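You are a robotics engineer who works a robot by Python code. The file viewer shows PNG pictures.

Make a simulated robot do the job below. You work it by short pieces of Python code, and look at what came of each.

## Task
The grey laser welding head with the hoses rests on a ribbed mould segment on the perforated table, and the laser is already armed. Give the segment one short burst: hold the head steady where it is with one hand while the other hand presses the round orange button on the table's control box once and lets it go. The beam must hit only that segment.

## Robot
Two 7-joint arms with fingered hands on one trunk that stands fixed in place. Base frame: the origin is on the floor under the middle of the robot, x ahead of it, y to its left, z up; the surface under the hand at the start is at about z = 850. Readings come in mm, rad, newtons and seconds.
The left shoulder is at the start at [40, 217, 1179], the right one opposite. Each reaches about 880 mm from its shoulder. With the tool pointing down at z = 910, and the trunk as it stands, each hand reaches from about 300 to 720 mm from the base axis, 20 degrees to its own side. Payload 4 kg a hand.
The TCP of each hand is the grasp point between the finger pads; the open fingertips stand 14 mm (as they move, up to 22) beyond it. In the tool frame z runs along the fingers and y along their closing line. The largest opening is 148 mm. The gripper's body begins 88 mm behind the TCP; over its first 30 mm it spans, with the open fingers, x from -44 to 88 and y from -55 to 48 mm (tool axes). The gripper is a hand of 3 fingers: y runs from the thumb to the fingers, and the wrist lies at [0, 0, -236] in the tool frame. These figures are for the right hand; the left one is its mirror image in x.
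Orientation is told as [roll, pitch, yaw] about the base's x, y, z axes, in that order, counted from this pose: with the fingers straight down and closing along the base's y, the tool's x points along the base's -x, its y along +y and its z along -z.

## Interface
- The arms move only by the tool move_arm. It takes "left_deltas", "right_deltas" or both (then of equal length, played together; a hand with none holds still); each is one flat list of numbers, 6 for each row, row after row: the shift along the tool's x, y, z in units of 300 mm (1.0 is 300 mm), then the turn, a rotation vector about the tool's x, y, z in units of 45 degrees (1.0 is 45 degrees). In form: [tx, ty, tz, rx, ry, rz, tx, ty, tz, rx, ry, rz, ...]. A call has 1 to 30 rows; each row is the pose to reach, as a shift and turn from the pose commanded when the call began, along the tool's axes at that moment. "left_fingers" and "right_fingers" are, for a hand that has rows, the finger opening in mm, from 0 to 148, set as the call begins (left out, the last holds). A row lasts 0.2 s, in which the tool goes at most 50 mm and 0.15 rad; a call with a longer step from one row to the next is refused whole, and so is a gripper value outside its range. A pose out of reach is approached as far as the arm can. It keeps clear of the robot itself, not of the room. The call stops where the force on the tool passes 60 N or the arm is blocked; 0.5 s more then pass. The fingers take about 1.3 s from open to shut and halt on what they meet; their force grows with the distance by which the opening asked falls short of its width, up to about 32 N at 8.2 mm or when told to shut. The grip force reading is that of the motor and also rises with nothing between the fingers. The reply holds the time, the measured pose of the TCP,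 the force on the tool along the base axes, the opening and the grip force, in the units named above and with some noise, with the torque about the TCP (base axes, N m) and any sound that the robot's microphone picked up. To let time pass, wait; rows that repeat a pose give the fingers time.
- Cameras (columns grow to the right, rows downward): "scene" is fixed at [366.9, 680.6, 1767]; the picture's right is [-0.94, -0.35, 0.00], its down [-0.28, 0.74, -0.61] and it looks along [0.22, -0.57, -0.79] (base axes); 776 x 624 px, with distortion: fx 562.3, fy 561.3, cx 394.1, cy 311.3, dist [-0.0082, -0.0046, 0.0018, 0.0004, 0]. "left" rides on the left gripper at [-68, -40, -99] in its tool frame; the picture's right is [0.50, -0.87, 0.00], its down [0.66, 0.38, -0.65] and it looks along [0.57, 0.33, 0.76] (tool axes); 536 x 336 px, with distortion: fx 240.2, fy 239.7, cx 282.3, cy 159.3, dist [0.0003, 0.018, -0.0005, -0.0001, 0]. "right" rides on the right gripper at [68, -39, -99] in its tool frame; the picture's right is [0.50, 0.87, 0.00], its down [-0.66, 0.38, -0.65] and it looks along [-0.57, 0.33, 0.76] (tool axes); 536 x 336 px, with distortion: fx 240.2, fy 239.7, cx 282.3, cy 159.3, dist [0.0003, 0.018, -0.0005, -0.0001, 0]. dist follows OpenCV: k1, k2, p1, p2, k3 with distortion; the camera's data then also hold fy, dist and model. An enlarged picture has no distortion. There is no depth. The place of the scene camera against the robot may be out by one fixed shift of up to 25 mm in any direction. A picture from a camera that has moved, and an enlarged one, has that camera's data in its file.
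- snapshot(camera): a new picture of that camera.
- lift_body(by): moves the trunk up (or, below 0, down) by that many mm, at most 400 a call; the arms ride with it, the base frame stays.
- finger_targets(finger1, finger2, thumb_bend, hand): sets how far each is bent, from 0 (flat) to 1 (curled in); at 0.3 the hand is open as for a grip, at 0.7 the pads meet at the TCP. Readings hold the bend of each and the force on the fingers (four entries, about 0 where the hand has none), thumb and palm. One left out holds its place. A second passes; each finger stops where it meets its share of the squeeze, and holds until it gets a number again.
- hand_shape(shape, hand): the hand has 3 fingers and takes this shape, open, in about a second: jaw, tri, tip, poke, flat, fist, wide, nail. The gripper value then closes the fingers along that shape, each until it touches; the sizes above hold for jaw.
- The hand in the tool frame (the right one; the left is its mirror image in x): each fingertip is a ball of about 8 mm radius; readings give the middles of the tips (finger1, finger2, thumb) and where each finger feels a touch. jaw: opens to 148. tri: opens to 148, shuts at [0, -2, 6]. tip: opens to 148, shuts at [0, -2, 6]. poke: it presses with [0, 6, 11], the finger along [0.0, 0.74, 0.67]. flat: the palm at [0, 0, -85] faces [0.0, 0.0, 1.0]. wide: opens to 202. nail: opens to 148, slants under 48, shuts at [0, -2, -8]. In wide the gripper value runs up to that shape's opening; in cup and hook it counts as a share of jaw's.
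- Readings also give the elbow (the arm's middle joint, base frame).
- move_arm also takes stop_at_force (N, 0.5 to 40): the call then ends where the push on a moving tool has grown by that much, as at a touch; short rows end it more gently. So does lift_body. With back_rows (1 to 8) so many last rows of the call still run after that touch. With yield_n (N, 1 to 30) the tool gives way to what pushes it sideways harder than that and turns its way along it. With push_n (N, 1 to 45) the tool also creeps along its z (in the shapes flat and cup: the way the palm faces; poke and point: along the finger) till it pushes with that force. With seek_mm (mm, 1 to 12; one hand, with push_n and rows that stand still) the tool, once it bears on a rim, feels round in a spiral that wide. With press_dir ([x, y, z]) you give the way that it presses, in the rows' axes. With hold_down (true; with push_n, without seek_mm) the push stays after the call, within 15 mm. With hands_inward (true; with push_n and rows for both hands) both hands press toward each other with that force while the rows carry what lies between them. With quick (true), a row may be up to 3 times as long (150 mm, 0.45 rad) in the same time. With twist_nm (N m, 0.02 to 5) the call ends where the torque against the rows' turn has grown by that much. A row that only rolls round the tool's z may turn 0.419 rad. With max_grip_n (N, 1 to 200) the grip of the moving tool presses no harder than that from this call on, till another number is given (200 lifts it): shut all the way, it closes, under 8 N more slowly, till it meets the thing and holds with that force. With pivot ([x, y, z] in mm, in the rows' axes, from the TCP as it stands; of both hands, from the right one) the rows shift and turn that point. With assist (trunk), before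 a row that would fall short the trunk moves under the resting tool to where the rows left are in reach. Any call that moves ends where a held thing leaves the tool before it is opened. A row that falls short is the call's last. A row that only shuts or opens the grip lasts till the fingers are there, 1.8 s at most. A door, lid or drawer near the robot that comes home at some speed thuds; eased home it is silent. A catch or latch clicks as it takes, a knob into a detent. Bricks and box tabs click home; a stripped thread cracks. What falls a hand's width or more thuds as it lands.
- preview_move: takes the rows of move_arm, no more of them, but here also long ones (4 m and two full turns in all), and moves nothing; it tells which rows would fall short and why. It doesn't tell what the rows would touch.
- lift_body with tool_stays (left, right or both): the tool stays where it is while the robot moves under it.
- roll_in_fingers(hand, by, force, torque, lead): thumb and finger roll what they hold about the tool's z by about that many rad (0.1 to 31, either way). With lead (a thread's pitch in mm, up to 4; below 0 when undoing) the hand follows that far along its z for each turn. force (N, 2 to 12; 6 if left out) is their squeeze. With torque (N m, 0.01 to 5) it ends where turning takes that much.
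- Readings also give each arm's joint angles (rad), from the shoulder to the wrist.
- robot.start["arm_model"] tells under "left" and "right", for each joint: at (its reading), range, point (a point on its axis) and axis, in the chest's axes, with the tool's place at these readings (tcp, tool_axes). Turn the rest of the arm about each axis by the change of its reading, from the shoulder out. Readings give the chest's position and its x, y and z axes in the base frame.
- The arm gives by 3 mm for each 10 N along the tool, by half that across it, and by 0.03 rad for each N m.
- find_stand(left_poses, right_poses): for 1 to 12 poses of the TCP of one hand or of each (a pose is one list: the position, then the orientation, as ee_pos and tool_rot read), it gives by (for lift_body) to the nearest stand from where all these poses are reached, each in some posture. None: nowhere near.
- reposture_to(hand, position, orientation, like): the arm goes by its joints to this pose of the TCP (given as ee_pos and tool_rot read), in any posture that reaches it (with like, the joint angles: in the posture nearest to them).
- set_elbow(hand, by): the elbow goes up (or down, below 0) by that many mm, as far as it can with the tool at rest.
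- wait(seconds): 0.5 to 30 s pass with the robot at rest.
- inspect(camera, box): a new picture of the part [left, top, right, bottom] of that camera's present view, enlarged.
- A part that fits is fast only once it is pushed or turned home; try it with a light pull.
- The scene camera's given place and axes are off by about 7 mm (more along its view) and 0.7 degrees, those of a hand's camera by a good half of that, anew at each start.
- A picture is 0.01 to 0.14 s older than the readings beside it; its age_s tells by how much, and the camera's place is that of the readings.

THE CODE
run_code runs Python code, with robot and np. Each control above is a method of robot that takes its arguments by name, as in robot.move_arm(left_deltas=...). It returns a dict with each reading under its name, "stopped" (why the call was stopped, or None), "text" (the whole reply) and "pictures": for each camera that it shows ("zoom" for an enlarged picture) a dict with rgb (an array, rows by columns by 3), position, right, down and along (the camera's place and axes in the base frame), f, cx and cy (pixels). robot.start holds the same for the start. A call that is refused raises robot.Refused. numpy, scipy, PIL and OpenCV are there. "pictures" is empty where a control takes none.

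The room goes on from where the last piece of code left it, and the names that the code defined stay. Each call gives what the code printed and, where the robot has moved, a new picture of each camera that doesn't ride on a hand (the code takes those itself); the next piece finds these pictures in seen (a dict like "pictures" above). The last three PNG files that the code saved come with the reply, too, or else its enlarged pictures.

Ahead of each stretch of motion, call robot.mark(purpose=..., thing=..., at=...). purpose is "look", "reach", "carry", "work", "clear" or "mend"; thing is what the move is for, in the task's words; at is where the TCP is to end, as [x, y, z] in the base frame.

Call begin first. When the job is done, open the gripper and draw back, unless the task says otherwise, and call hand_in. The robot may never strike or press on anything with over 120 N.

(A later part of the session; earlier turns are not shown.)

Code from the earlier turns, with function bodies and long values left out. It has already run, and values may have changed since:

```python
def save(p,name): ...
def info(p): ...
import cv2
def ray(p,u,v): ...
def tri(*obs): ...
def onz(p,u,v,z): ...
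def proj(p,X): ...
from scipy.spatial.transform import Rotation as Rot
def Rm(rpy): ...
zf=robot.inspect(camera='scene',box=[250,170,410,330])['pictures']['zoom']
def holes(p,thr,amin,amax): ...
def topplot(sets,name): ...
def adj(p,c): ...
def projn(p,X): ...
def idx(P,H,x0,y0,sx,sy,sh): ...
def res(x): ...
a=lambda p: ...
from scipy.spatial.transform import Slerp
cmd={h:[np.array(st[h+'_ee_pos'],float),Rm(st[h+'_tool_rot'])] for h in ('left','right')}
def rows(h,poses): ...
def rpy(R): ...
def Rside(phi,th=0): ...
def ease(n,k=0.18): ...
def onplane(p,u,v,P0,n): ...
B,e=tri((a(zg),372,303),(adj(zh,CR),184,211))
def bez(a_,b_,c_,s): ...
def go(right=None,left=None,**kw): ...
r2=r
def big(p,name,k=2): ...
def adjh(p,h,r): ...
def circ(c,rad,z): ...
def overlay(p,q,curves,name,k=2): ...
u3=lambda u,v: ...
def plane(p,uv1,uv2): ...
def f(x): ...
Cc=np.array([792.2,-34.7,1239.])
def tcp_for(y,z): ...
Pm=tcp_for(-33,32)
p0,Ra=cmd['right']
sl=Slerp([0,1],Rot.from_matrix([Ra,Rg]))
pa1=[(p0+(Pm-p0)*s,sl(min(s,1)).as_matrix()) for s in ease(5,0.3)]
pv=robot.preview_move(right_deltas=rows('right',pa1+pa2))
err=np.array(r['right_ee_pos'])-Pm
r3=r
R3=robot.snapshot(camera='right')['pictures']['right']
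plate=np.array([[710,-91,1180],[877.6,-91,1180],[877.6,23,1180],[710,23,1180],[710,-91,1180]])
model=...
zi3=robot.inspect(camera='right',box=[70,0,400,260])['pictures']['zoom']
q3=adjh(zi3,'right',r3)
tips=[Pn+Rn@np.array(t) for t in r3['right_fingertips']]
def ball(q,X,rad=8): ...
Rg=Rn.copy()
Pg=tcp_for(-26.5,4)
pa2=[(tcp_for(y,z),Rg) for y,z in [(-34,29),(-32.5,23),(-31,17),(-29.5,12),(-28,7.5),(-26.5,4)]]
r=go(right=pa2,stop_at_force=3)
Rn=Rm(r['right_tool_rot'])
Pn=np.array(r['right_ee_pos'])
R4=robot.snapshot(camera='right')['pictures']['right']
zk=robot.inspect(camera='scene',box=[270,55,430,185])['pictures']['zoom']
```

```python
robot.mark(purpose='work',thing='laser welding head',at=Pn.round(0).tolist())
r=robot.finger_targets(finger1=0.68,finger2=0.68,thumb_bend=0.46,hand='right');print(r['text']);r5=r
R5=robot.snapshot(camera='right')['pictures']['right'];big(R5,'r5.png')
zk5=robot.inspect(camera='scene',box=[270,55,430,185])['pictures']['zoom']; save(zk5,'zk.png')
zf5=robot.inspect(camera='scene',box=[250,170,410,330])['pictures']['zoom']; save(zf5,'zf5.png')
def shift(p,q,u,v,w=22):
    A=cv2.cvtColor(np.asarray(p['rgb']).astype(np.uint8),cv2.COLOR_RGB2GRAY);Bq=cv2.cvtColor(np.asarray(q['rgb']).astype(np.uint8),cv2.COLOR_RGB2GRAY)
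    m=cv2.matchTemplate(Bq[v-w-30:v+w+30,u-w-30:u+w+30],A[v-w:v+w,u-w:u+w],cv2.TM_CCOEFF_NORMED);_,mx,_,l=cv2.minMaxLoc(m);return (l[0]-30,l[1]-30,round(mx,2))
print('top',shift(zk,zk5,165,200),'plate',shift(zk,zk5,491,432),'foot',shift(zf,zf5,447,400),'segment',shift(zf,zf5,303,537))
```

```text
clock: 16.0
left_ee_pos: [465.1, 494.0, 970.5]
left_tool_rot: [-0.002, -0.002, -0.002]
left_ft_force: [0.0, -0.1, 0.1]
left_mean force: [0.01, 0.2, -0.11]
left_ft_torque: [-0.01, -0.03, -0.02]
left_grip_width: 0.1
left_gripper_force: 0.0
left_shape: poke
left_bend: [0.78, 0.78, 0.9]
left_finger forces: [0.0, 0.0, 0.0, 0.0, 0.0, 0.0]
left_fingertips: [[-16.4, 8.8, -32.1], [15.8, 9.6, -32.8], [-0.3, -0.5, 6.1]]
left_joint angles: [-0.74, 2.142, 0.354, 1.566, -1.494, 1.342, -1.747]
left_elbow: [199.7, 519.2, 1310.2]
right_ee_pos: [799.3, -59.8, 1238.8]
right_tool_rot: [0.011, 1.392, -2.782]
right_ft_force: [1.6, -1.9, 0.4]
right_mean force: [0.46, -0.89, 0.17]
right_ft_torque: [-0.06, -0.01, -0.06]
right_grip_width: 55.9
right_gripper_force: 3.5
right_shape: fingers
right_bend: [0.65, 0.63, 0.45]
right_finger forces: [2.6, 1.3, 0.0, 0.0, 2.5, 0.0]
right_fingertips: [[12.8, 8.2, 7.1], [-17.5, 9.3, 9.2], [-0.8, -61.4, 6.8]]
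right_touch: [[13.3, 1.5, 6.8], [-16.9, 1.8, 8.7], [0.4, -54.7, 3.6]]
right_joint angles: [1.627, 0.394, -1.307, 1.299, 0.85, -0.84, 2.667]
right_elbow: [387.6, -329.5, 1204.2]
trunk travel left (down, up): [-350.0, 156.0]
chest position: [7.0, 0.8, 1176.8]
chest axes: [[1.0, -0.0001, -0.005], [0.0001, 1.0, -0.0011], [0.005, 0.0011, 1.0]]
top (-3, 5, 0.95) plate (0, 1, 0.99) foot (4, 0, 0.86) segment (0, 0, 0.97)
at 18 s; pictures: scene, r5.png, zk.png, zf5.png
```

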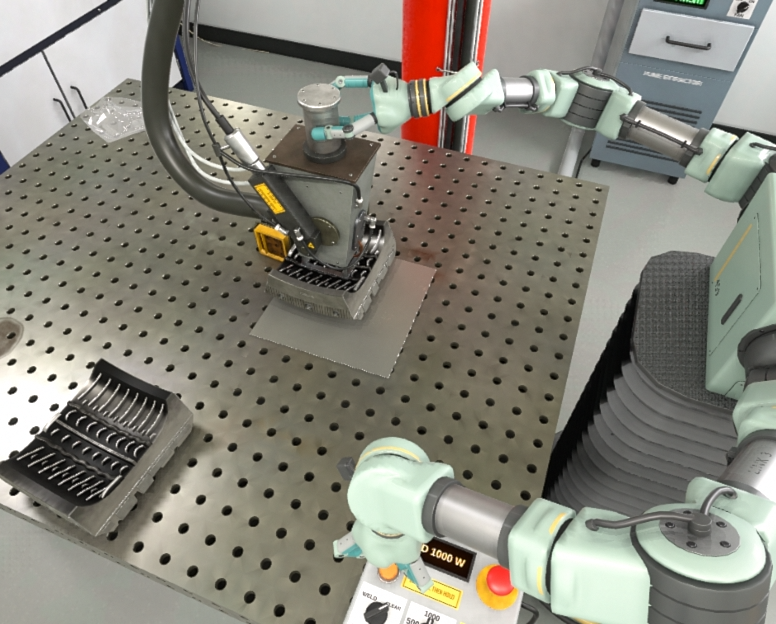

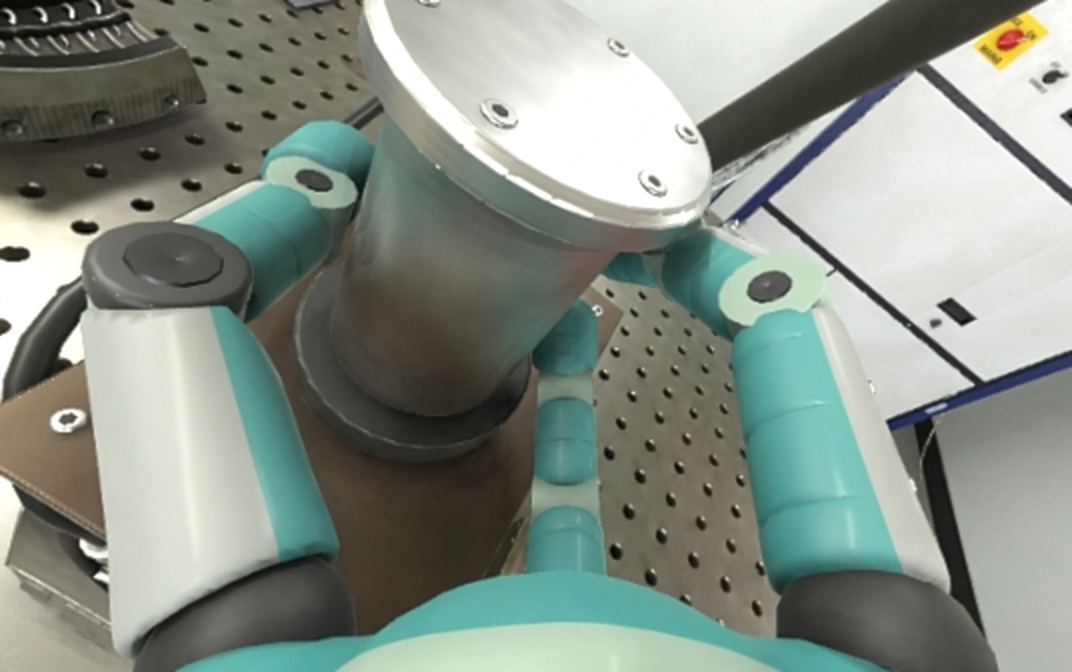

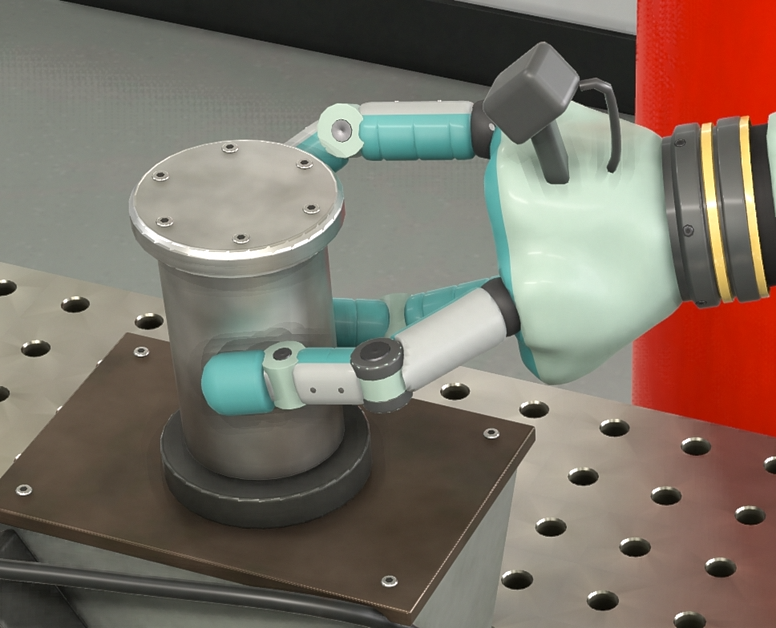

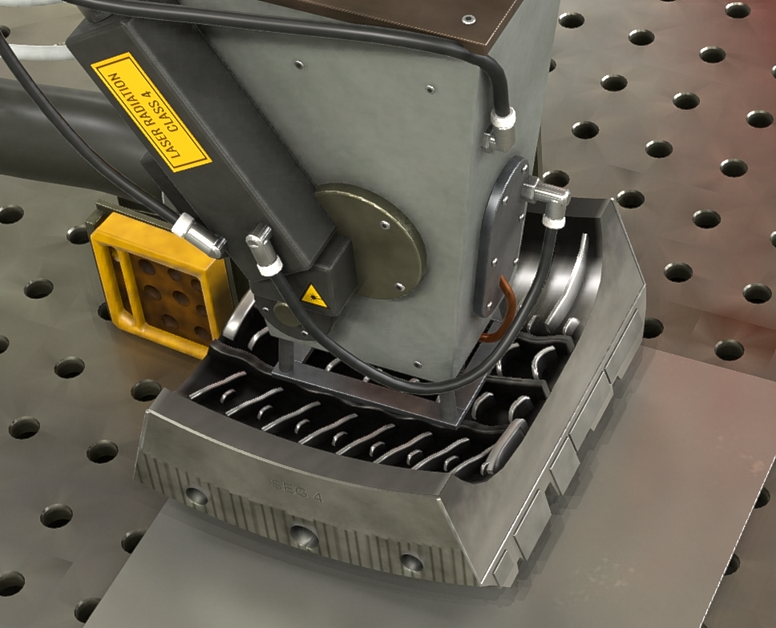

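```python
r=robot.finger_targets(finger1=0.69,finger2=0.69,thumb_bend=0.495,hand='right');r6=r
print('\n'.join(l for l in r['text'].split('\n') if not l.startswith('left')))
zk6=robot.inspect(camera='scene',box=[270,55,430,185])['pictures']['zoom']; save(zk6,'zk.png')
zf6=robot.inspect(camera='scene',box=[250,170,410,330])['pictures']['zoom']; save(zf6,'zf5.png')
print('top',shift(zk,zk6,165,200),'plate',shift(zk,zk6,491,432),'foot',shift(zf,zf6,447,400),'segment',shift(zf,zf6,303,537))
```

```text
clock: 22.0
right_ee_pos: [799.7, -59.1, 1239.4]
right_tool_rot: [-0.007, 1.39, -2.804]
right_ft_force: [0.1, 1.8, -0.7]
right_mean force: [0.02, 1.04, 0.5]
right_ft_torque: [0.12, 0.06, -0.11]
right_grip_width: 53.8
right_gripper_force: 9.8
right_shape: fingers
right_bend: [0.65, 0.63, 0.45]
right_finger forces: [4.3, 4.5, 0.0, 0.1, 10.7, 0.0]
right_fingertips: [[12.0, 12.4, 6.8], [-14.9, 12.5, 8.8], [0.1, -55.3, 5.8]]
right_touch: [[11.5, 5.4, 5.5], [-14.7, 5.8, 7.8], [0.0, -50.6, 2.6]]
right_joint angles: [1.625, 0.394, -1.306, 1.299, 0.848, -0.843, 2.672]
right_elbow: [387.6, -329.5, 1204.2]
trunk travel left (down, up): [-350.0, 156.0]
chest position: [5.8, 1.8, 1177.0]
chest axes: [[1.0, 0.0001, -0.0047], [-0.0001, 1.0, -0.0017], [0.0047, 0.0017, 1.0]]
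top (2, -3, 0.9) plate (4, -1, 0.96) foot (8, 3, 0.66) segment (1, 1, 0.98)
at 23 s; pictures: scene, zk.png, zf5.png
```

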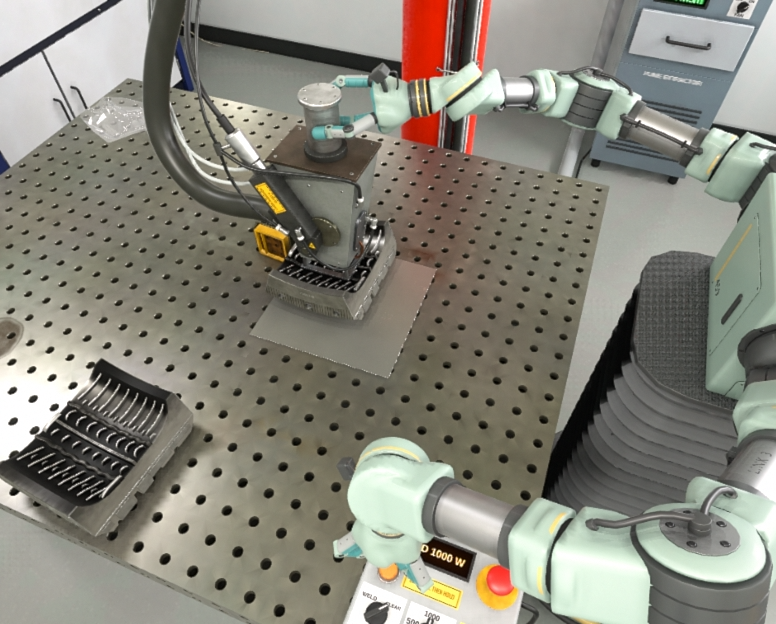

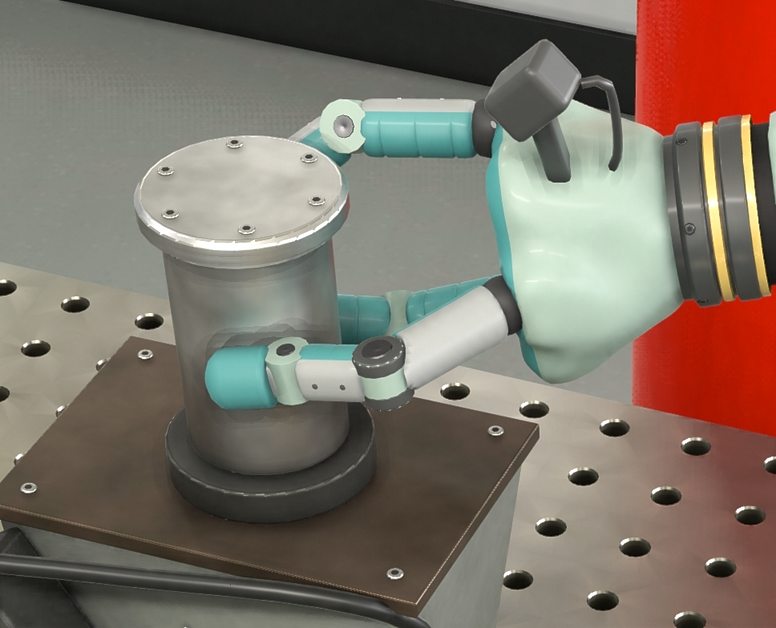

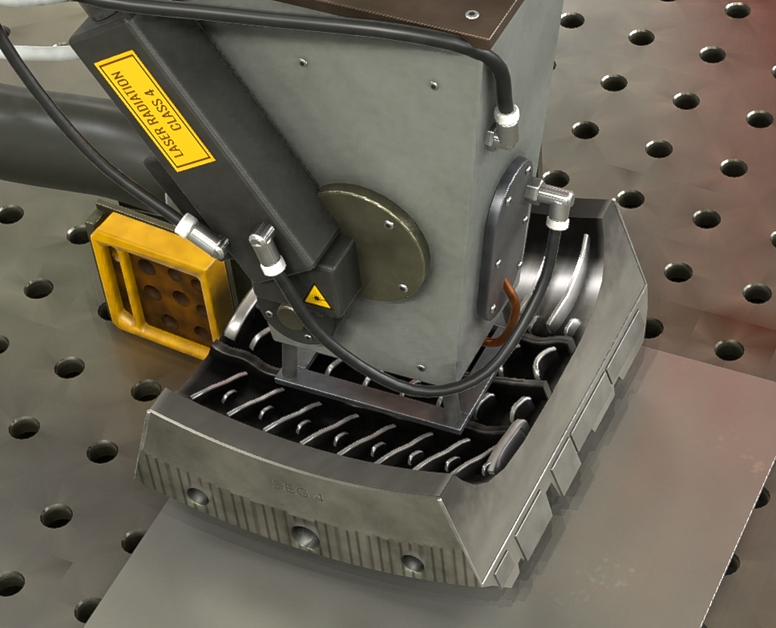

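```python
cmd['left']=[np.array(r6['left_ee_pos'],float),Rm(r6['left_tool_rot'])]
Lg=cmd['left'][1].copy();tipL=np.array(r6['left_fingertips'][2])
def Ltcp(h): return B+np.array([0,0.5,8+h])-Lg@tipL
q0=cmd['left'][0];Pa=Ltcp(9)
pa=[(np.r_[q0[:2]+(Pa-q0)[:2]*min(1,1.3*s),q0[2]+(Pa-q0)[2]*s],Lg) for s in ease(4,0.3)]
robot.mark(purpose='reach',thing='round orange button',at=Pa.round(0).tolist())
r=go(left=pa);r7=r;print(r['text'],Pa,r['pictures'].keys())
tipnow=np.array(r['left_ee_pos'])+Rm(r['left_tool_rot'])@np.array(r['left_fingertips'][2]);print(tipnow,B)
zj=robot.inspect(camera='left',box=[220,70,360,190])['pictures']['zoom']
overlay(zj,adjh(zj,'left',r),[circ(B,13,B[2]),circ(B,16.5,901),circ(tipnow,8,tipnow[2]),circ(tipnow,1,B[2])],'o3.png',2)
zk7=robot.inspect(camera='scene',box=[270,55,430,185])['pictures']['zoom']
zf7=robot.inspect(camera='scene',box=[250,170,410,330])['pictures']['zoom']; save(zf7,'zf5.png')
print('top',shift(zk6,zk7,165,200),'plate',shift(zk6,zk7,491,432),'foot',shift(zf6,zf7,452,402),'segment',shift(zf6,zf7,303,537))
```

```text
clock: 24.4
left_ee_pos: [463.7, 498.8, 933.4]
left_tool_rot: [-0.002, -0.002, -0.001]
left_ft_force: [0.8, -0.4, 1.3]
left_ft_torque: [-0.02, -0.05, 0.02]
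left_grip_width: 0.1
left_gripper_force: 0.0
left_shape: poke
left_bend: [0.78, 0.78, 0.9]
left_finger forces: [0.0, 0.0, 0.1, 0.0, 0.1, 0.0]
left_fingertips: [[-16.4, 8.8, -32.1], [15.8, 9.6, -32.8], [-0.3, -0.5, 6.1]]
left_joint angles: [-0.826, 2.126, 0.363, 1.559, -1.494, 1.255, -1.716]
left_elbow: [206.4, 523.5, 1298.0]
right_ee_pos: [799.9, -59.6, 1239.5]
right_tool_rot: [-0.006, 1.392, -2.801]
right_ft_force: [-0.5, 1.0, 0.1]
right_ft_torque: [0.1, 0.03, -0.08]
right_grip_width: 53.8
right_gripper_force: 9.4
right_shape: fingers
right_bend: [0.65, 0.63, 0.45]
right_finger forces: [4.6, 4.5, 0.0, 0.1, 9.9, 0.0]
right_fingertips: [[11.0, 11.9, 7.6], [-14.9, 12.5, 8.8], [0.1, -55.3, 5.8]]
right_touch: [[11.1, 6.4, 5.0], [-14.7, 6.0, 8.3], [0.5, -50.0, 3.3]]
right_joint angles: [1.627, 0.394, -1.306, 1.299, 0.848, -0.843, 2.672]
right_elbow: [387.6, -329.5, 1204.2]
left joints allow a turn about the tool's z of: [1.222, -4.712]
trunk travel left (down, up): [-350.0, 156.0]
chest position: [5.9, 1.5, 1177.0]
chest axes: [[1.0, 0.0, -0.0048], [0.0, 1.0, -0.0016], [0.0048, 0.0016, 1.0]] [463.989 501.213 933.498] dict_keys([])
[464.012 498.287 927.302] [464.3 500.2 910.4]
top (0, -3, 0.89) plate (2, -1, 0.97) foot (4, 1, 0.65) segment (0, 0, 0.98)
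at 26 s; pictures: scene, o3.png, zf5.png
```

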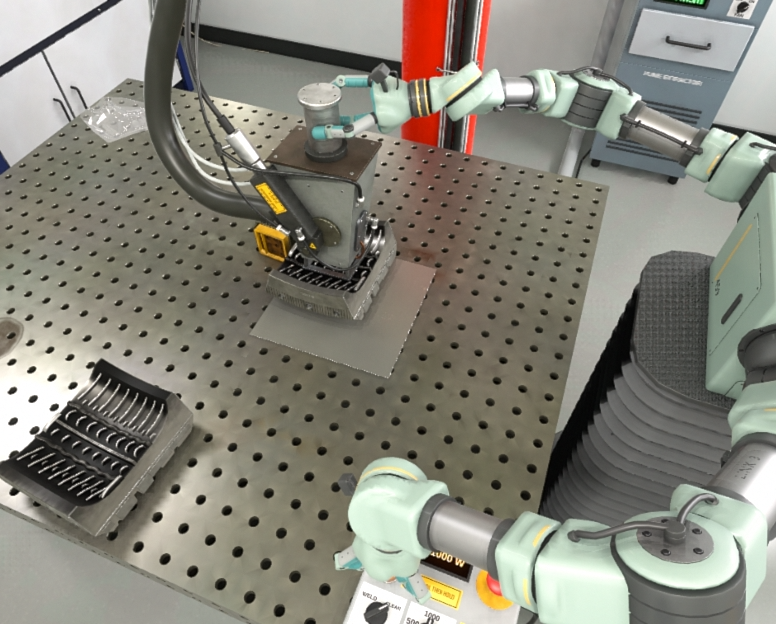

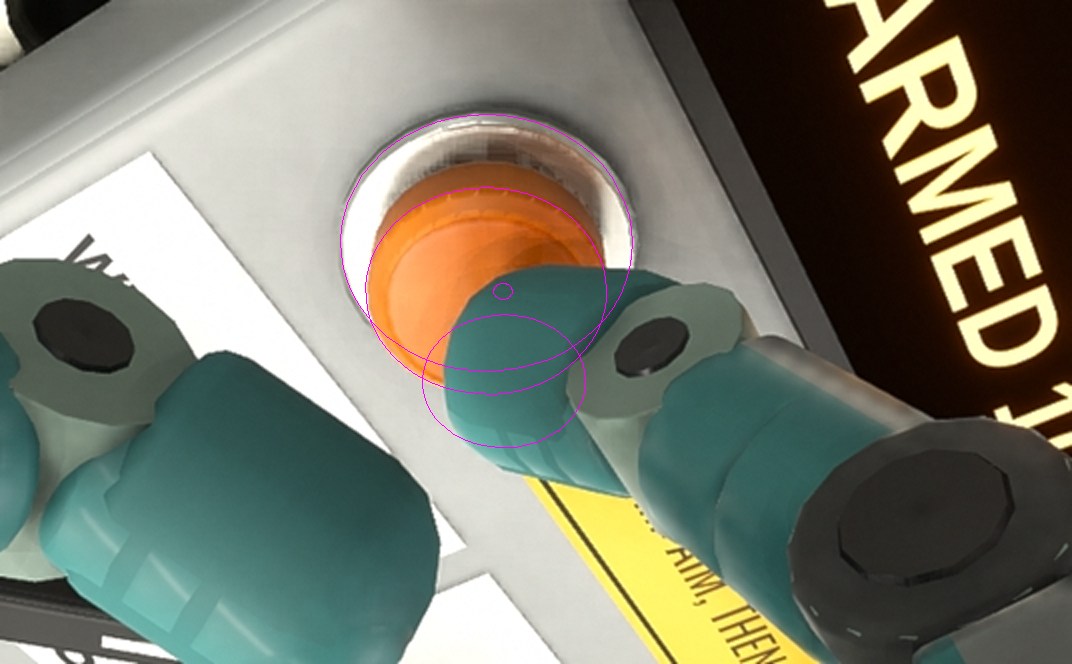

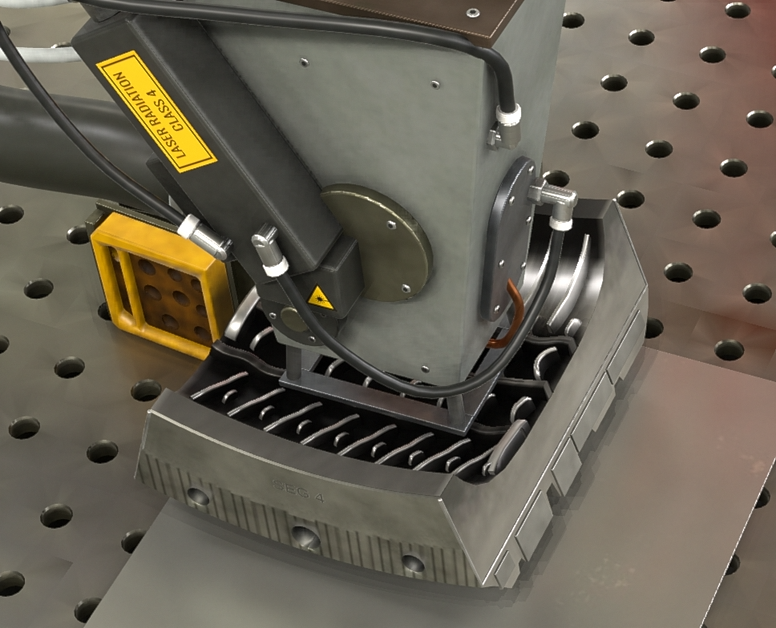

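```python
zf8=robot.inspect(camera='scene',box=[250,170,410,330])['pictures']['zoom']
sh=shift(zf7,zf8,395,287,18);sh2=shift(zf7,zf8,425,368,14);print('creep',sh,sh2)
if max(abs(sh[0]),abs(sh[1]))<=6 and sh[2]>0.6:
    q0=np.array(r7['left_ee_pos'],float);cmd['left']=[q0.copy(),Lg]
    pa=[(q0+[0.3*min(1,i/2),2.5*min(1,i/2),-3*i],Lg) for i in range(1,9)]
    low=pa[-1][0]
    pa+=[(low+[0,0,h],Lg) for h in (18,45,65)]
    robot.mark(purpose='work',thing='round orange button',at=(low+[0,0,6]).round(0).tolist())
    r=go(left=pa,stop_at_force=8,back_rows=3);r8=r;print(r['text'])
    zf9=robot.inspect(camera='scene',box=[250,170,410,330])['pictures']['zoom']; save(zf9,'zf9.png')
    print('during',shift(zf8,zf9,395,287,18),shift(zf8,zf9,425,368,14))
    L9=robot.snapshot(camera='left')['pictures']['left'];big(L9,'l9.png')
else: save(zf8,'zf8.png')
```

```text
creep (3, 1, 0.91) (4, 1, 0.83)
clock: 32.3
left_ee_pos: [464.8, 502.0, 987.7]
left_tool_rot: [-0.002, -0.004, -0.002]
left_ft_force: [0.0, -0.9, -0.2]
left_ft_torque: [0.01, 0.0, -0.02]
left_grip_width: 0.1
left_gripper_force: 0.2
left_shape: poke
left_bend: [0.78, 0.78, 0.89]
left_finger forces: [0.0, 0.0, 0.1, 0.0, 0.1, 0.0]
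left_fingertips: [[-16.4, 8.8, -32.1], [15.8, 9.6, -32.8], [-0.3, -0.5, 6.1]]
left_joint angles: [-0.693, 2.155, 0.321, 1.536, -1.466, 1.377, -1.803]
left_elbow: [194.9, 515.7, 1322.9]
right_ee_pos: [799.6, -59.4, 1239.4]
right_tool_rot: [-0.023, 1.389, -2.824]
right_ft_force: [0.8, 0.1, 0.9]
right_ft_torque: [0.1, 0.09, -0.15]
right_grip_width: 53.7
right_gripper_force: 9.7
right_shape: fingers
right_bend: [0.65, 0.63, 0.45]
right_finger forces: [4.7, 4.8, 0.1, 0.0, 9.8, 0.1]
right_fingertips: [[12.2, 12.6, 7.0], [-14.9, 12.5, 8.8], [0.1, -55.3, 5.8]]
right_touch: [[11.7, 6.2, 5.8], [-15.0, 5.2, 7.7], [0.1, -49.9, 2.2]]
right_joint angles: [1.625, 0.393, -1.304, 1.299, 0.848, -0.848, 2.679]
right_elbow: [385.4, -332.4, 1205.6]
left joints allow a turn about the tool's z of: [1.047, -4.887]
a touch in row 7; it went on from row 9
trunk travel left (down, up): [-350.0, 156.0]
chest position: [5.7, 1.4, 1177.0]
chest axes: [[1.0, 0.0, -0.0046], [0.0, 1.0, -0.0014], [0.0046, 0.0014, 1.0]]
heard: click
during (3, 1, 0.9) (4, 1, 0.83)
at 33 s; pictures: scene, zf9.png, l9.png
```

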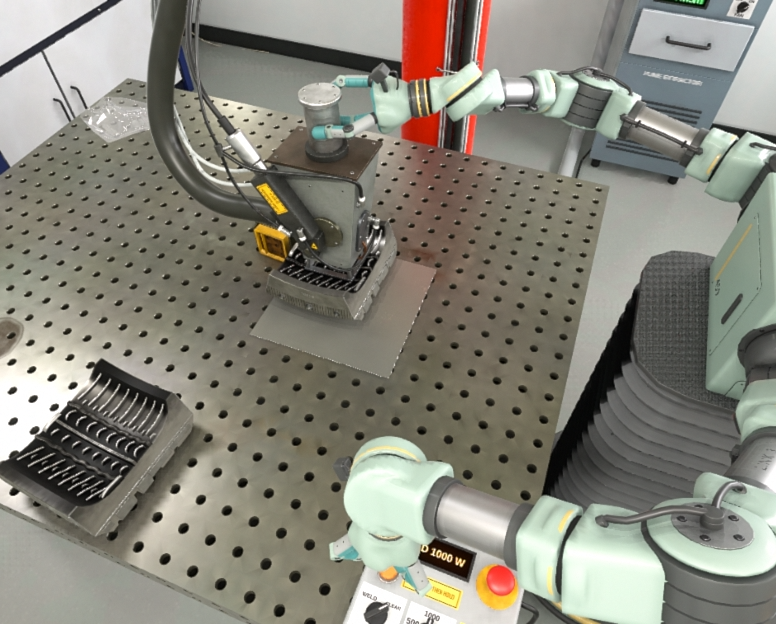

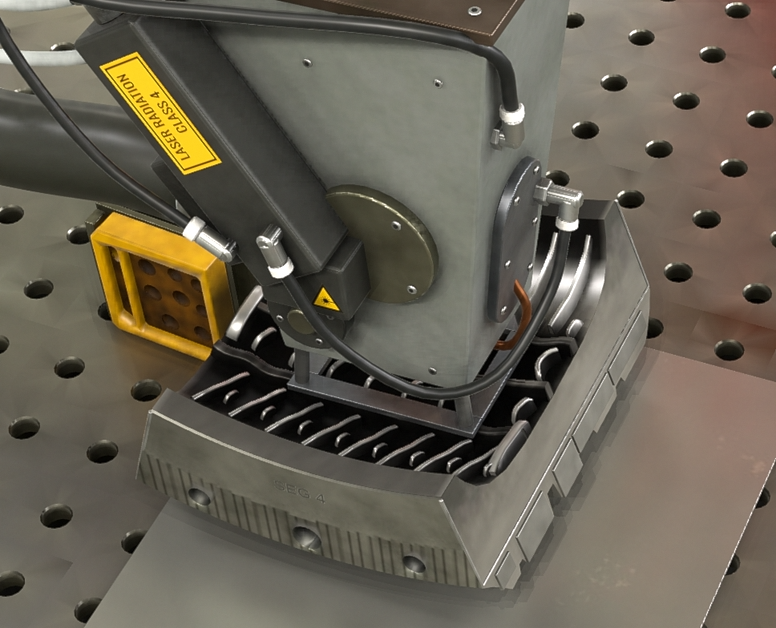

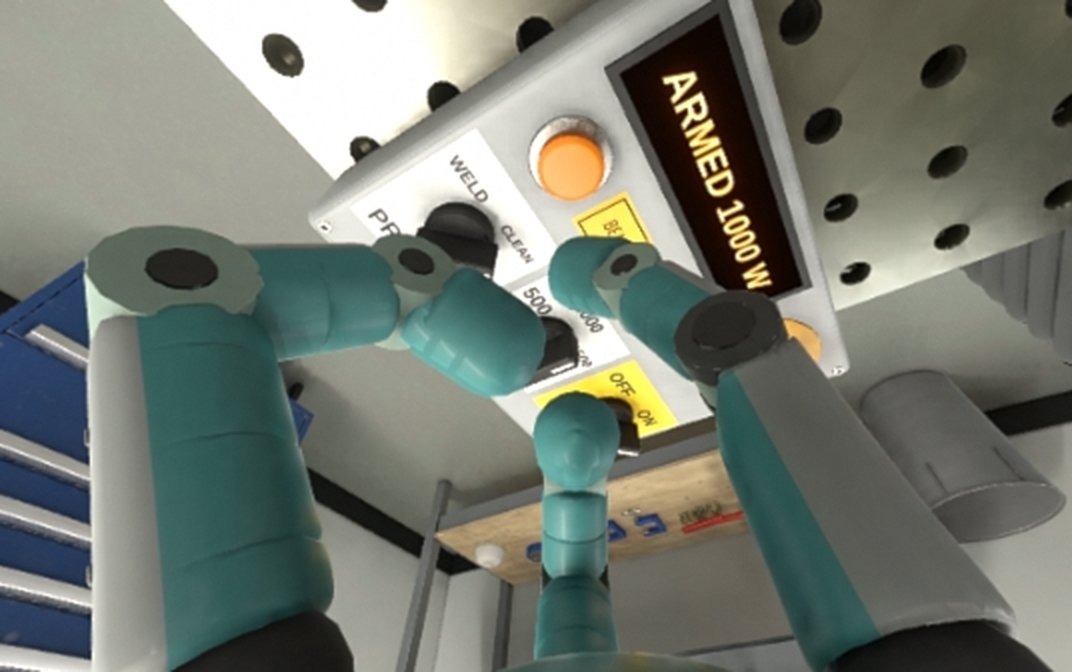

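```python
Pn=np.array(r8['right_ee_pos'],float);Rn=Rm(r8['right_tool_rot'])
Pout=Pn+Rn@np.array([0,10,-105.])
robot.mark(purpose='clear',thing='laser welding head',at=Pout.round(0).tolist())
r=robot.finger_targets(finger1=0.595,finger2=0.595,thumb_bend=0.32,hand='right');r10=r
print('\n'.join(l for l in r['text'].split('\n') if not l.startswith('left')))
zk10=robot.inspect(camera='scene',box=[270,55,430,185])['pictures']['zoom']; save(zk10,'zk.png')
st_=shift(zk,zk10,165,200);print('top vs start',st_)
if max(r['right_finger forces'])<1.5 and max(abs(st_[0]),abs(st_[1]))<14 and st_[2]>0.6:
    Pn=np.array(r['right_ee_pos'],float);Rn=Rm(r['right_tool_rot']);cmd['right']=[Pn,Rn]
    paR=[(Pn+Rn@np.array([0,y,z]),Rn) for y,z in [(4,-1),(8,-6),(10,-18),(10,-38),(10,-62),(10,-86),(10,-105)]]
    q0=np.array(r['left_ee_pos'],float);cmd['left']=[q0,Rm(r['left_tool_rot'])]
    paL=[(q0+np.array([-15,-15,55])*s,cmd['left'][1]) for s in ease(7,0.3)]
    r=go(right=paR,left=paL);r11=r;print(r['text'])
    R11=robot.snapshot(camera='right')['pictures']['right'];big(R11,'r11.png')
zf11=robot.inspect(camera='scene',box=[250,170,410,330])['pictures']['zoom']; save(zf11,'zf9.png')
print('foot vs start',shift(zf,zf11,415,364,14),'segment',shift(zf,zf11,303,537))
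```

```text
clock: 34.8
right_ee_pos: [798.3, -59.1, 1237.4]
right_tool_rot: [-0.014, 1.389, -2.812]
right_ft_force: [0.4, -2.0, -1.9]
right_mean force: [0.11, -0.28, -0.2]
right_ft_torque: [0.08, 0.01, -0.03]
right_grip_width: 72.0
right_gripper_force: 1.1
right_shape: fingers
right_bend: [0.58, 0.59, 0.44]
right_finger forces: [1.9, 0.0, 0.1, 0.0, 0.1, 0.0]
right_fingertips: [[26.5, 13.9, 6.1], [-24.4, 15.2, 7.0], [-0.8, -68.8, 7.1]]
right_touch: [[39.3, 15.0, -6.2], -, -]
right_joint angles: [1.625, 0.394, -1.306, 1.3, 0.848, -0.845, 2.674]
right_elbow: [386.0, -328.3, 1207.8]
trunk travel left (down, up): [-350.0, 156.0]
chest position: [5.7, 1.4, 1178.2]
chest axes: [[1.0, -0.0001, -0.0049], [0.0001, 1.0, -0.0011], [0.0049, 0.0011, 1.0]]
top vs start (0, -7, 0.76)
foot vs start (21, 8, 0.92) segment (3, 2, 0.97)
at 35 s; pictures: scene, zk.png, zf9.png
```

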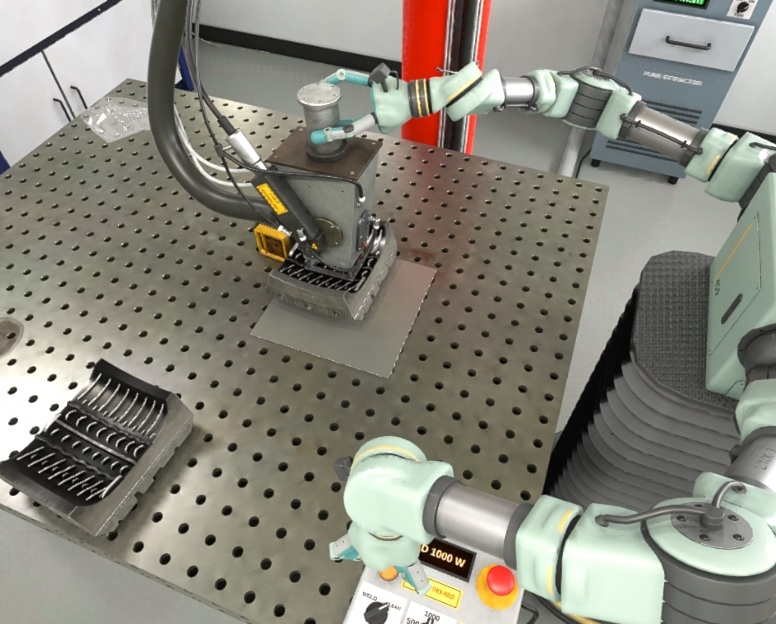

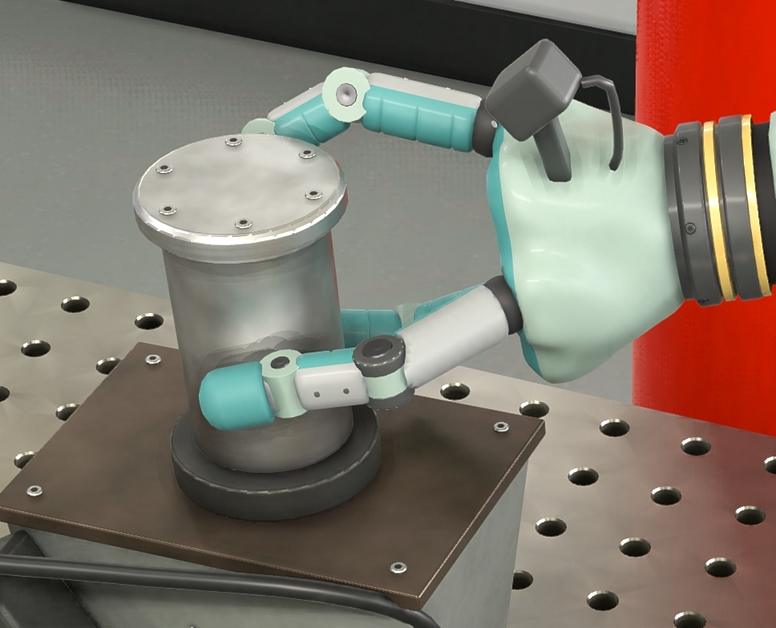

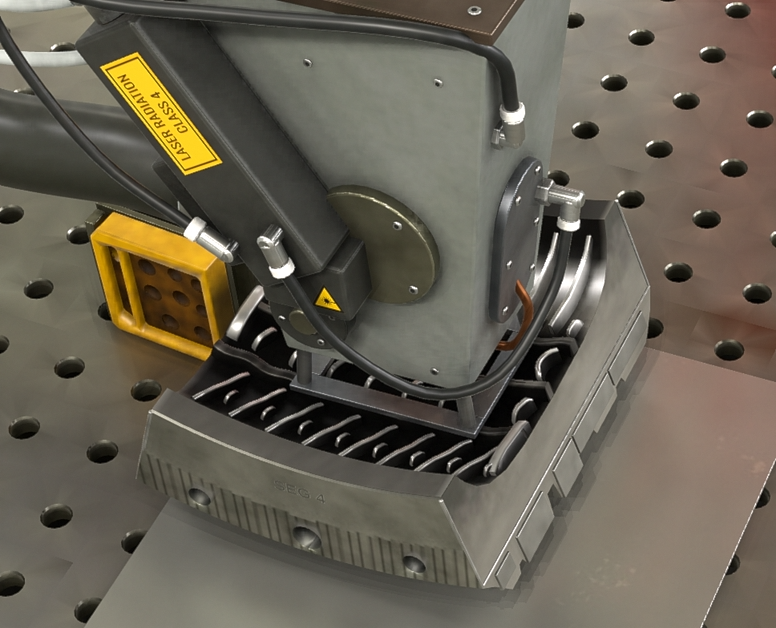

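```python
s_=robot.snapshot(camera='right');big(s_['pictures']['right'],'r10.png')
if 'right_fingertips' not in s_: s_=robot.wait(seconds=0.5)
print('\n'.join(l for l in s_['text'].split('\n') if not l.startswith('left')))
ty=s_['right_fingertips'][2][1];dy=float(np.clip((-50-(ty+8))/2+1,4,10));print('side step',dy)
Pn=np.array(s_['right_ee_pos'],float);Rn=Rm(s_['right_tool_rot']);cmd['right']=[Pn,Rn]
paR=[(Pn+Rn@np.array([0,y*dy,z]),Rn) for y,z in [(0.5,-0.5),(0.9,-4),(1,-14),(1,-32),(1,-56),(1,-82),(1,-105)]]
q0=np.array(s_['left_ee_pos'],float);cmd['left']=[q0,Rm(s_['left_tool_rot'])]
paL=[(q0+np.array([-15,-15,55])*s,cmd['left'][1]) for s in ease(7,0.3)]
robot.mark(purpose='clear',thing='laser welding head',at=paR[-1][0].round(0).tolist())
r=go(right=paR,left=paL);r11=r;print(r['text'])
R11=robot.snapshot(camera='right')['pictures']['right'];big(R11,'r11.png')
zf12=robot.inspect(camera='scene',box=[250,170,410,330])['pictures']['zoom']; save(zf12,'zf9.png')
print('foot vs start',shift(zf,zf12,415,364,14),'segment',shift(zf,zf12,303,537))
```

```text
clock: 35.3
right_ee_pos: [799.0, -59.6, 1239.1]
right_tool_rot: [-0.019, 1.392, -2.817]
right_ft_force: [2.1, -1.2, 1.3]
right_mean force: [0.06, -1.49, -0.94]
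right_ft_torque: [0.01, 0.05, 0.02]
right_grip_width: 78.4
right_gripper_force: 0.9
right_shape: fingers
right_bend: [0.59, 0.59, 0.36]
right_finger forces: [1.4, 0.0, 0.0, 0.0, 0.0, 0.1]
right_fingertips: [[23.8, 15.6, 8.0], [-24.4, 15.2, 7.0], [0.2, -75.5, 7.0]]
right_touch: [[39.1, 14.4, -7.6], -, -]
right_joint angles: [1.625, 0.394, -1.304, 1.3, 0.848, -0.845, 2.676]
right_elbow: [386.0, -328.3, 1207.8]
trunk travel left (down, up): [-350.0, 156.0]
chest position: [5.5, 1.3, 1178.3]
chest axes: [[1.0, -0.0001, -0.0048], [0.0001, 1.0, -0.0011], [0.0048, 0.0011, 1.0]]
side step 9.75
clock: 37.5
left_ee_pos: [450.8, 489.3, 1042.0]
left_tool_rot: [-0.002, -0.002, -0.002]
left_ft_force: [-0.8, 0.2, 0.4]
left_ft_torque: [0.0, 0.03, 0.01]
left_grip_width: 0.1
left_gripper_force: 0.1
left_shape: poke
left_bend: [0.78, 0.78, 0.89]
left_finger forces: [0.1, 0.0, 0.0, 0.0, 0.0, 0.0]
left_fingertips: [[-16.4, 8.8, -32.1], [15.8, 9.6, -32.8], [-0.3, -0.5, 6.1]]
left_joint angles: [-0.532, 2.176, 0.288, 1.59, -1.477, 1.504, -1.824]
left_elbow: [174.6, 511.3, 1346.4]
right_ee_pos: [704.3, -102.8, 1256.7]
right_tool_rot: [-0.008, 1.391, -2.804]
right_ft_force: [0.0, -0.5, 0.7]
right_ft_torque: [0.02, 0.0, 0.0]
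right_grip_width: 86.9
right_gripper_force: 0.0
right_shape: fingers
right_bend: [0.59, 0.59, 0.32]
right_finger forces: [0.0, 0.0, 0.0, 0.0, 0.0, 0.0]
right_fingertips: [[25.0, 15.6, 6.1], [-23.8, 14.1, 5.7], [0.1, -84.1, 4.9]]
right_joint angles: [1.56, 0.611, -1.141, 1.768, 0.935, -1.175, 2.819]
right_elbow: [356.0, -405.4, 1185.3]
left joints allow a turn about the tool's z of: [1.047, -4.887]
right joints allow a turn about the tool's z of: [1.222, -6.283]
trunk travel left (down, up): [-350.0, 156.0]
chest position: [4.8, 2.9, 1175.9]
chest axes: [[1.0, 0.0, -0.0043], [0.0, 1.0, -0.0011], [0.0043, 0.0011, 1.0]]
foot vs start (21, 8, 0.93) segment (3, 2, 0.97)
at 38 s; pictures: scene, r10.png, r11.png, zf9.png
```

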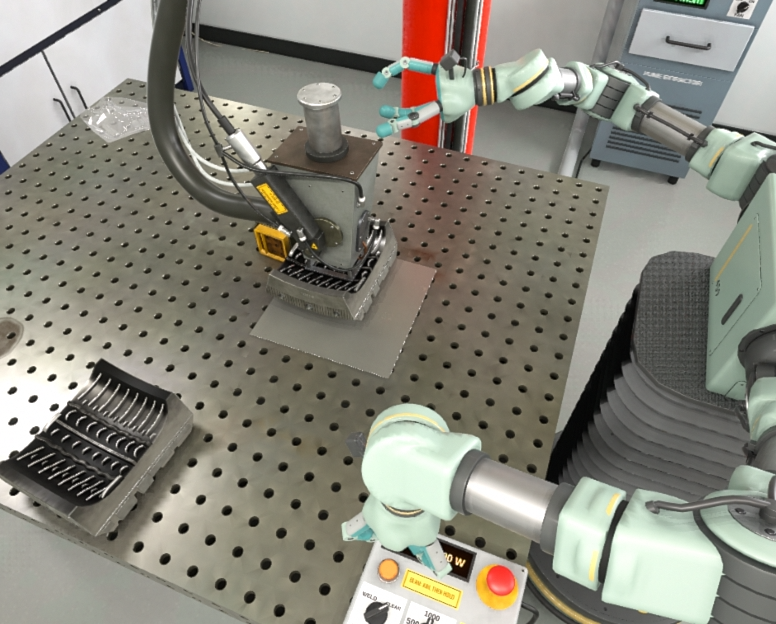

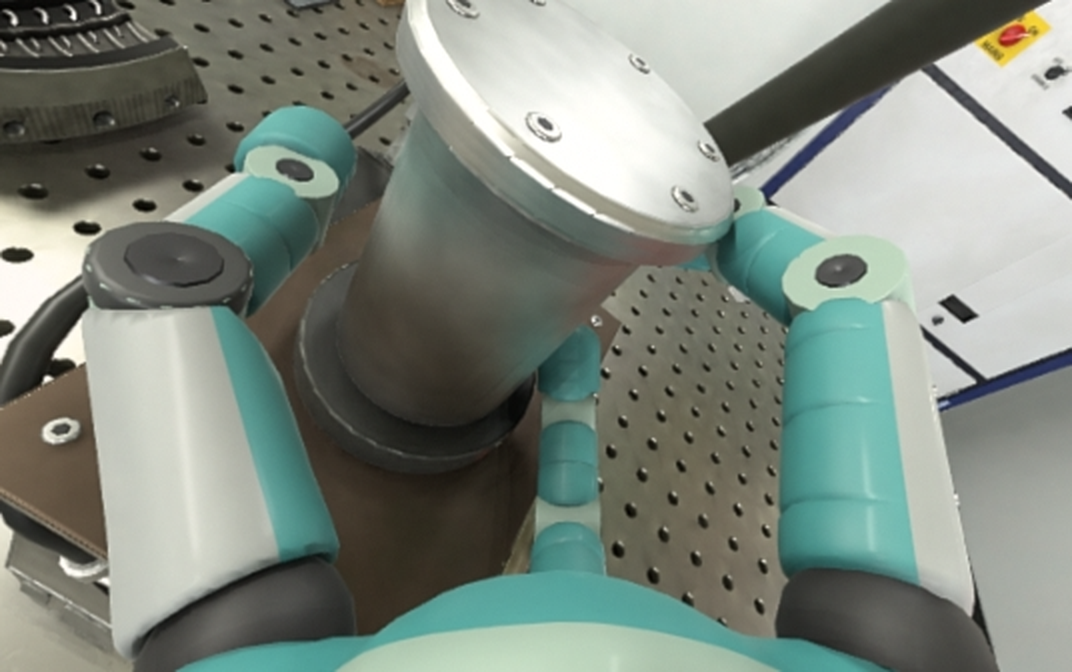

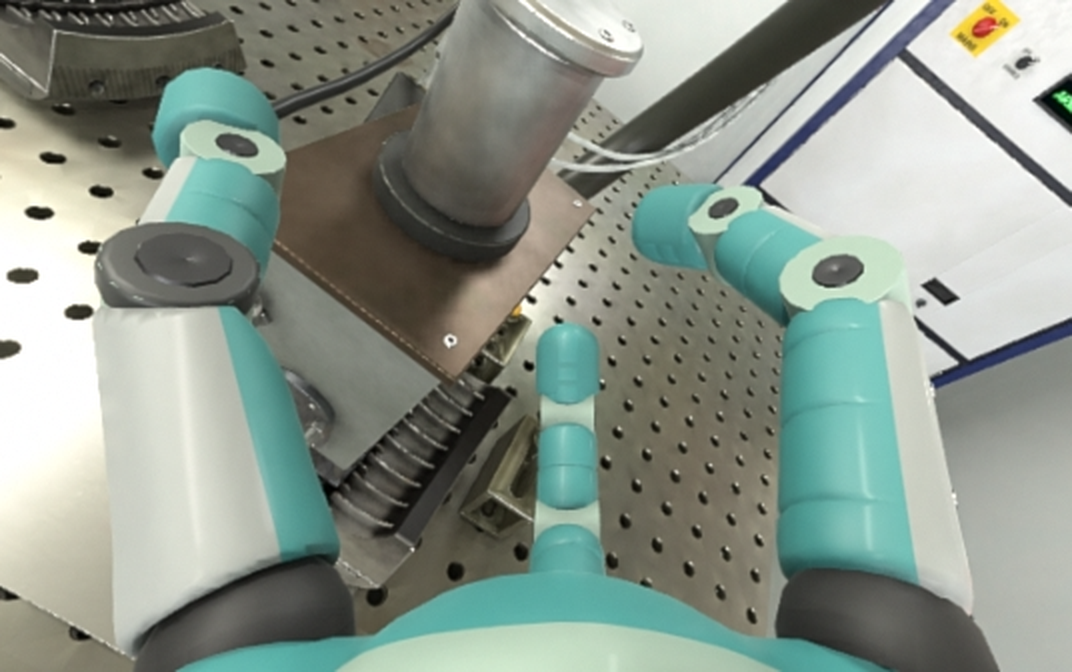

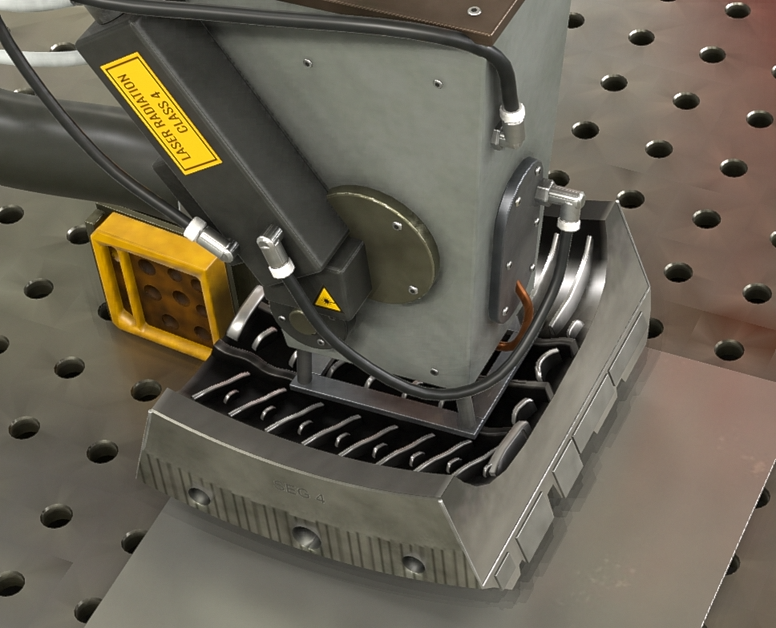

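```python
Pn=np.array(r11['right_ee_pos'],float);Rn=Rm(r11['right_tool_rot']);cmd['right']=[Pn,Rn]
q0=np.array(r11['left_ee_pos'],float);cmd['left']=[q0,Rm(r11['left_tool_rot'])]
ss=ease(6,0.3)
paR=[(Pn+Rn@np.array([8,0,-65.])*s,Rn) for s in ss]
paL=[(q0+np.array([-40,-45,70])*s,cmd['left'][1]) for s in ss]
robot.mark(purpose='clear',thing='laser welding head',at=paR[-1][0].round(0).tolist())
r=go(right=paR,left=paL,right_fingers=148,left_fingers=148);r12=r;print(r['text'])
z13=robot.inspect(camera='scene',box=[330,490,550,624])['pictures']['zoom']; save(z13,'z13.png')
z14=robot.inspect(camera='scene',box=[220,60,440,340])['pictures']['zoom']; save(z14,'z14.png')
R12=robot.snapshot(camera='right')['pictures']['right'];big(R12,'r12.png')
```

```text
clock: 39.5
left_ee_pos: [409.8, 442.8, 1110.6]
left_tool_rot: [0.0, -0.002, -0.002]
left_ft_force: [-0.2, 0.6, -0.6]
left_ft_torque: [0.01, -0.01, 0.02]
left_grip_width: 0.1
left_gripper_force: 0.1
left_shape: poke
left_bend: [0.78, 0.78, 0.89]
left_finger forces: [0.1, 0.1, 0.0, 0.1, 0.1, 0.0]
left_fingertips: [[-16.4, 8.8, -32.1], [15.8, 9.6, -32.8], [-0.3, -0.5, 6.1]]
left_joint angles: [-0.291, 2.225, 0.253, 1.758, -1.461, 1.635, -1.754]
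left_elbow: [131.3, 502.0, 1386.3]
right_ee_pos: [647.1, -123.3, 1277.7]
right_tool_rot: [-0.011, 1.39, -2.807]
right_ft_force: [-0.7, -0.5, 0.6]
right_ft_torque: [-0.01, 0.03, 0.0]
right_grip_width: 146.2
right_gripper_force: 0.0
right_shape: jaw
right_bend: [0.3, 0.3, 0.31]
right_finger forces: [0.0, 0.0, 0.0, 0.1, 0.1, 0.1]
right_fingertips: [[70.2, 41.1, 5.9], [-70.9, 41.1, 5.4], [-1.1, -82.1, 5.9]]
right_joint angles: [1.599, 0.719, -1.103, 1.979, 1.051, -1.328, 2.925]
right_elbow: [334.1, -435.8, 1201.5]
left joints allow a turn about the tool's z of: [1.222, -4.887]
right joints allow a turn about the tool's z of: [1.047, -6.283]
trunk travel left (down, up): [-350.0, 156.0]
chest position: [4.3, 2.6, 1175.8]
chest axes: [[1.0, 0.0, -0.0039], [0.0, 1.0, -0.0008], [0.0039, 0.0008, 1.0]]
at 39 s; pictures: scene, z13.png, z14.png, r12.png
```

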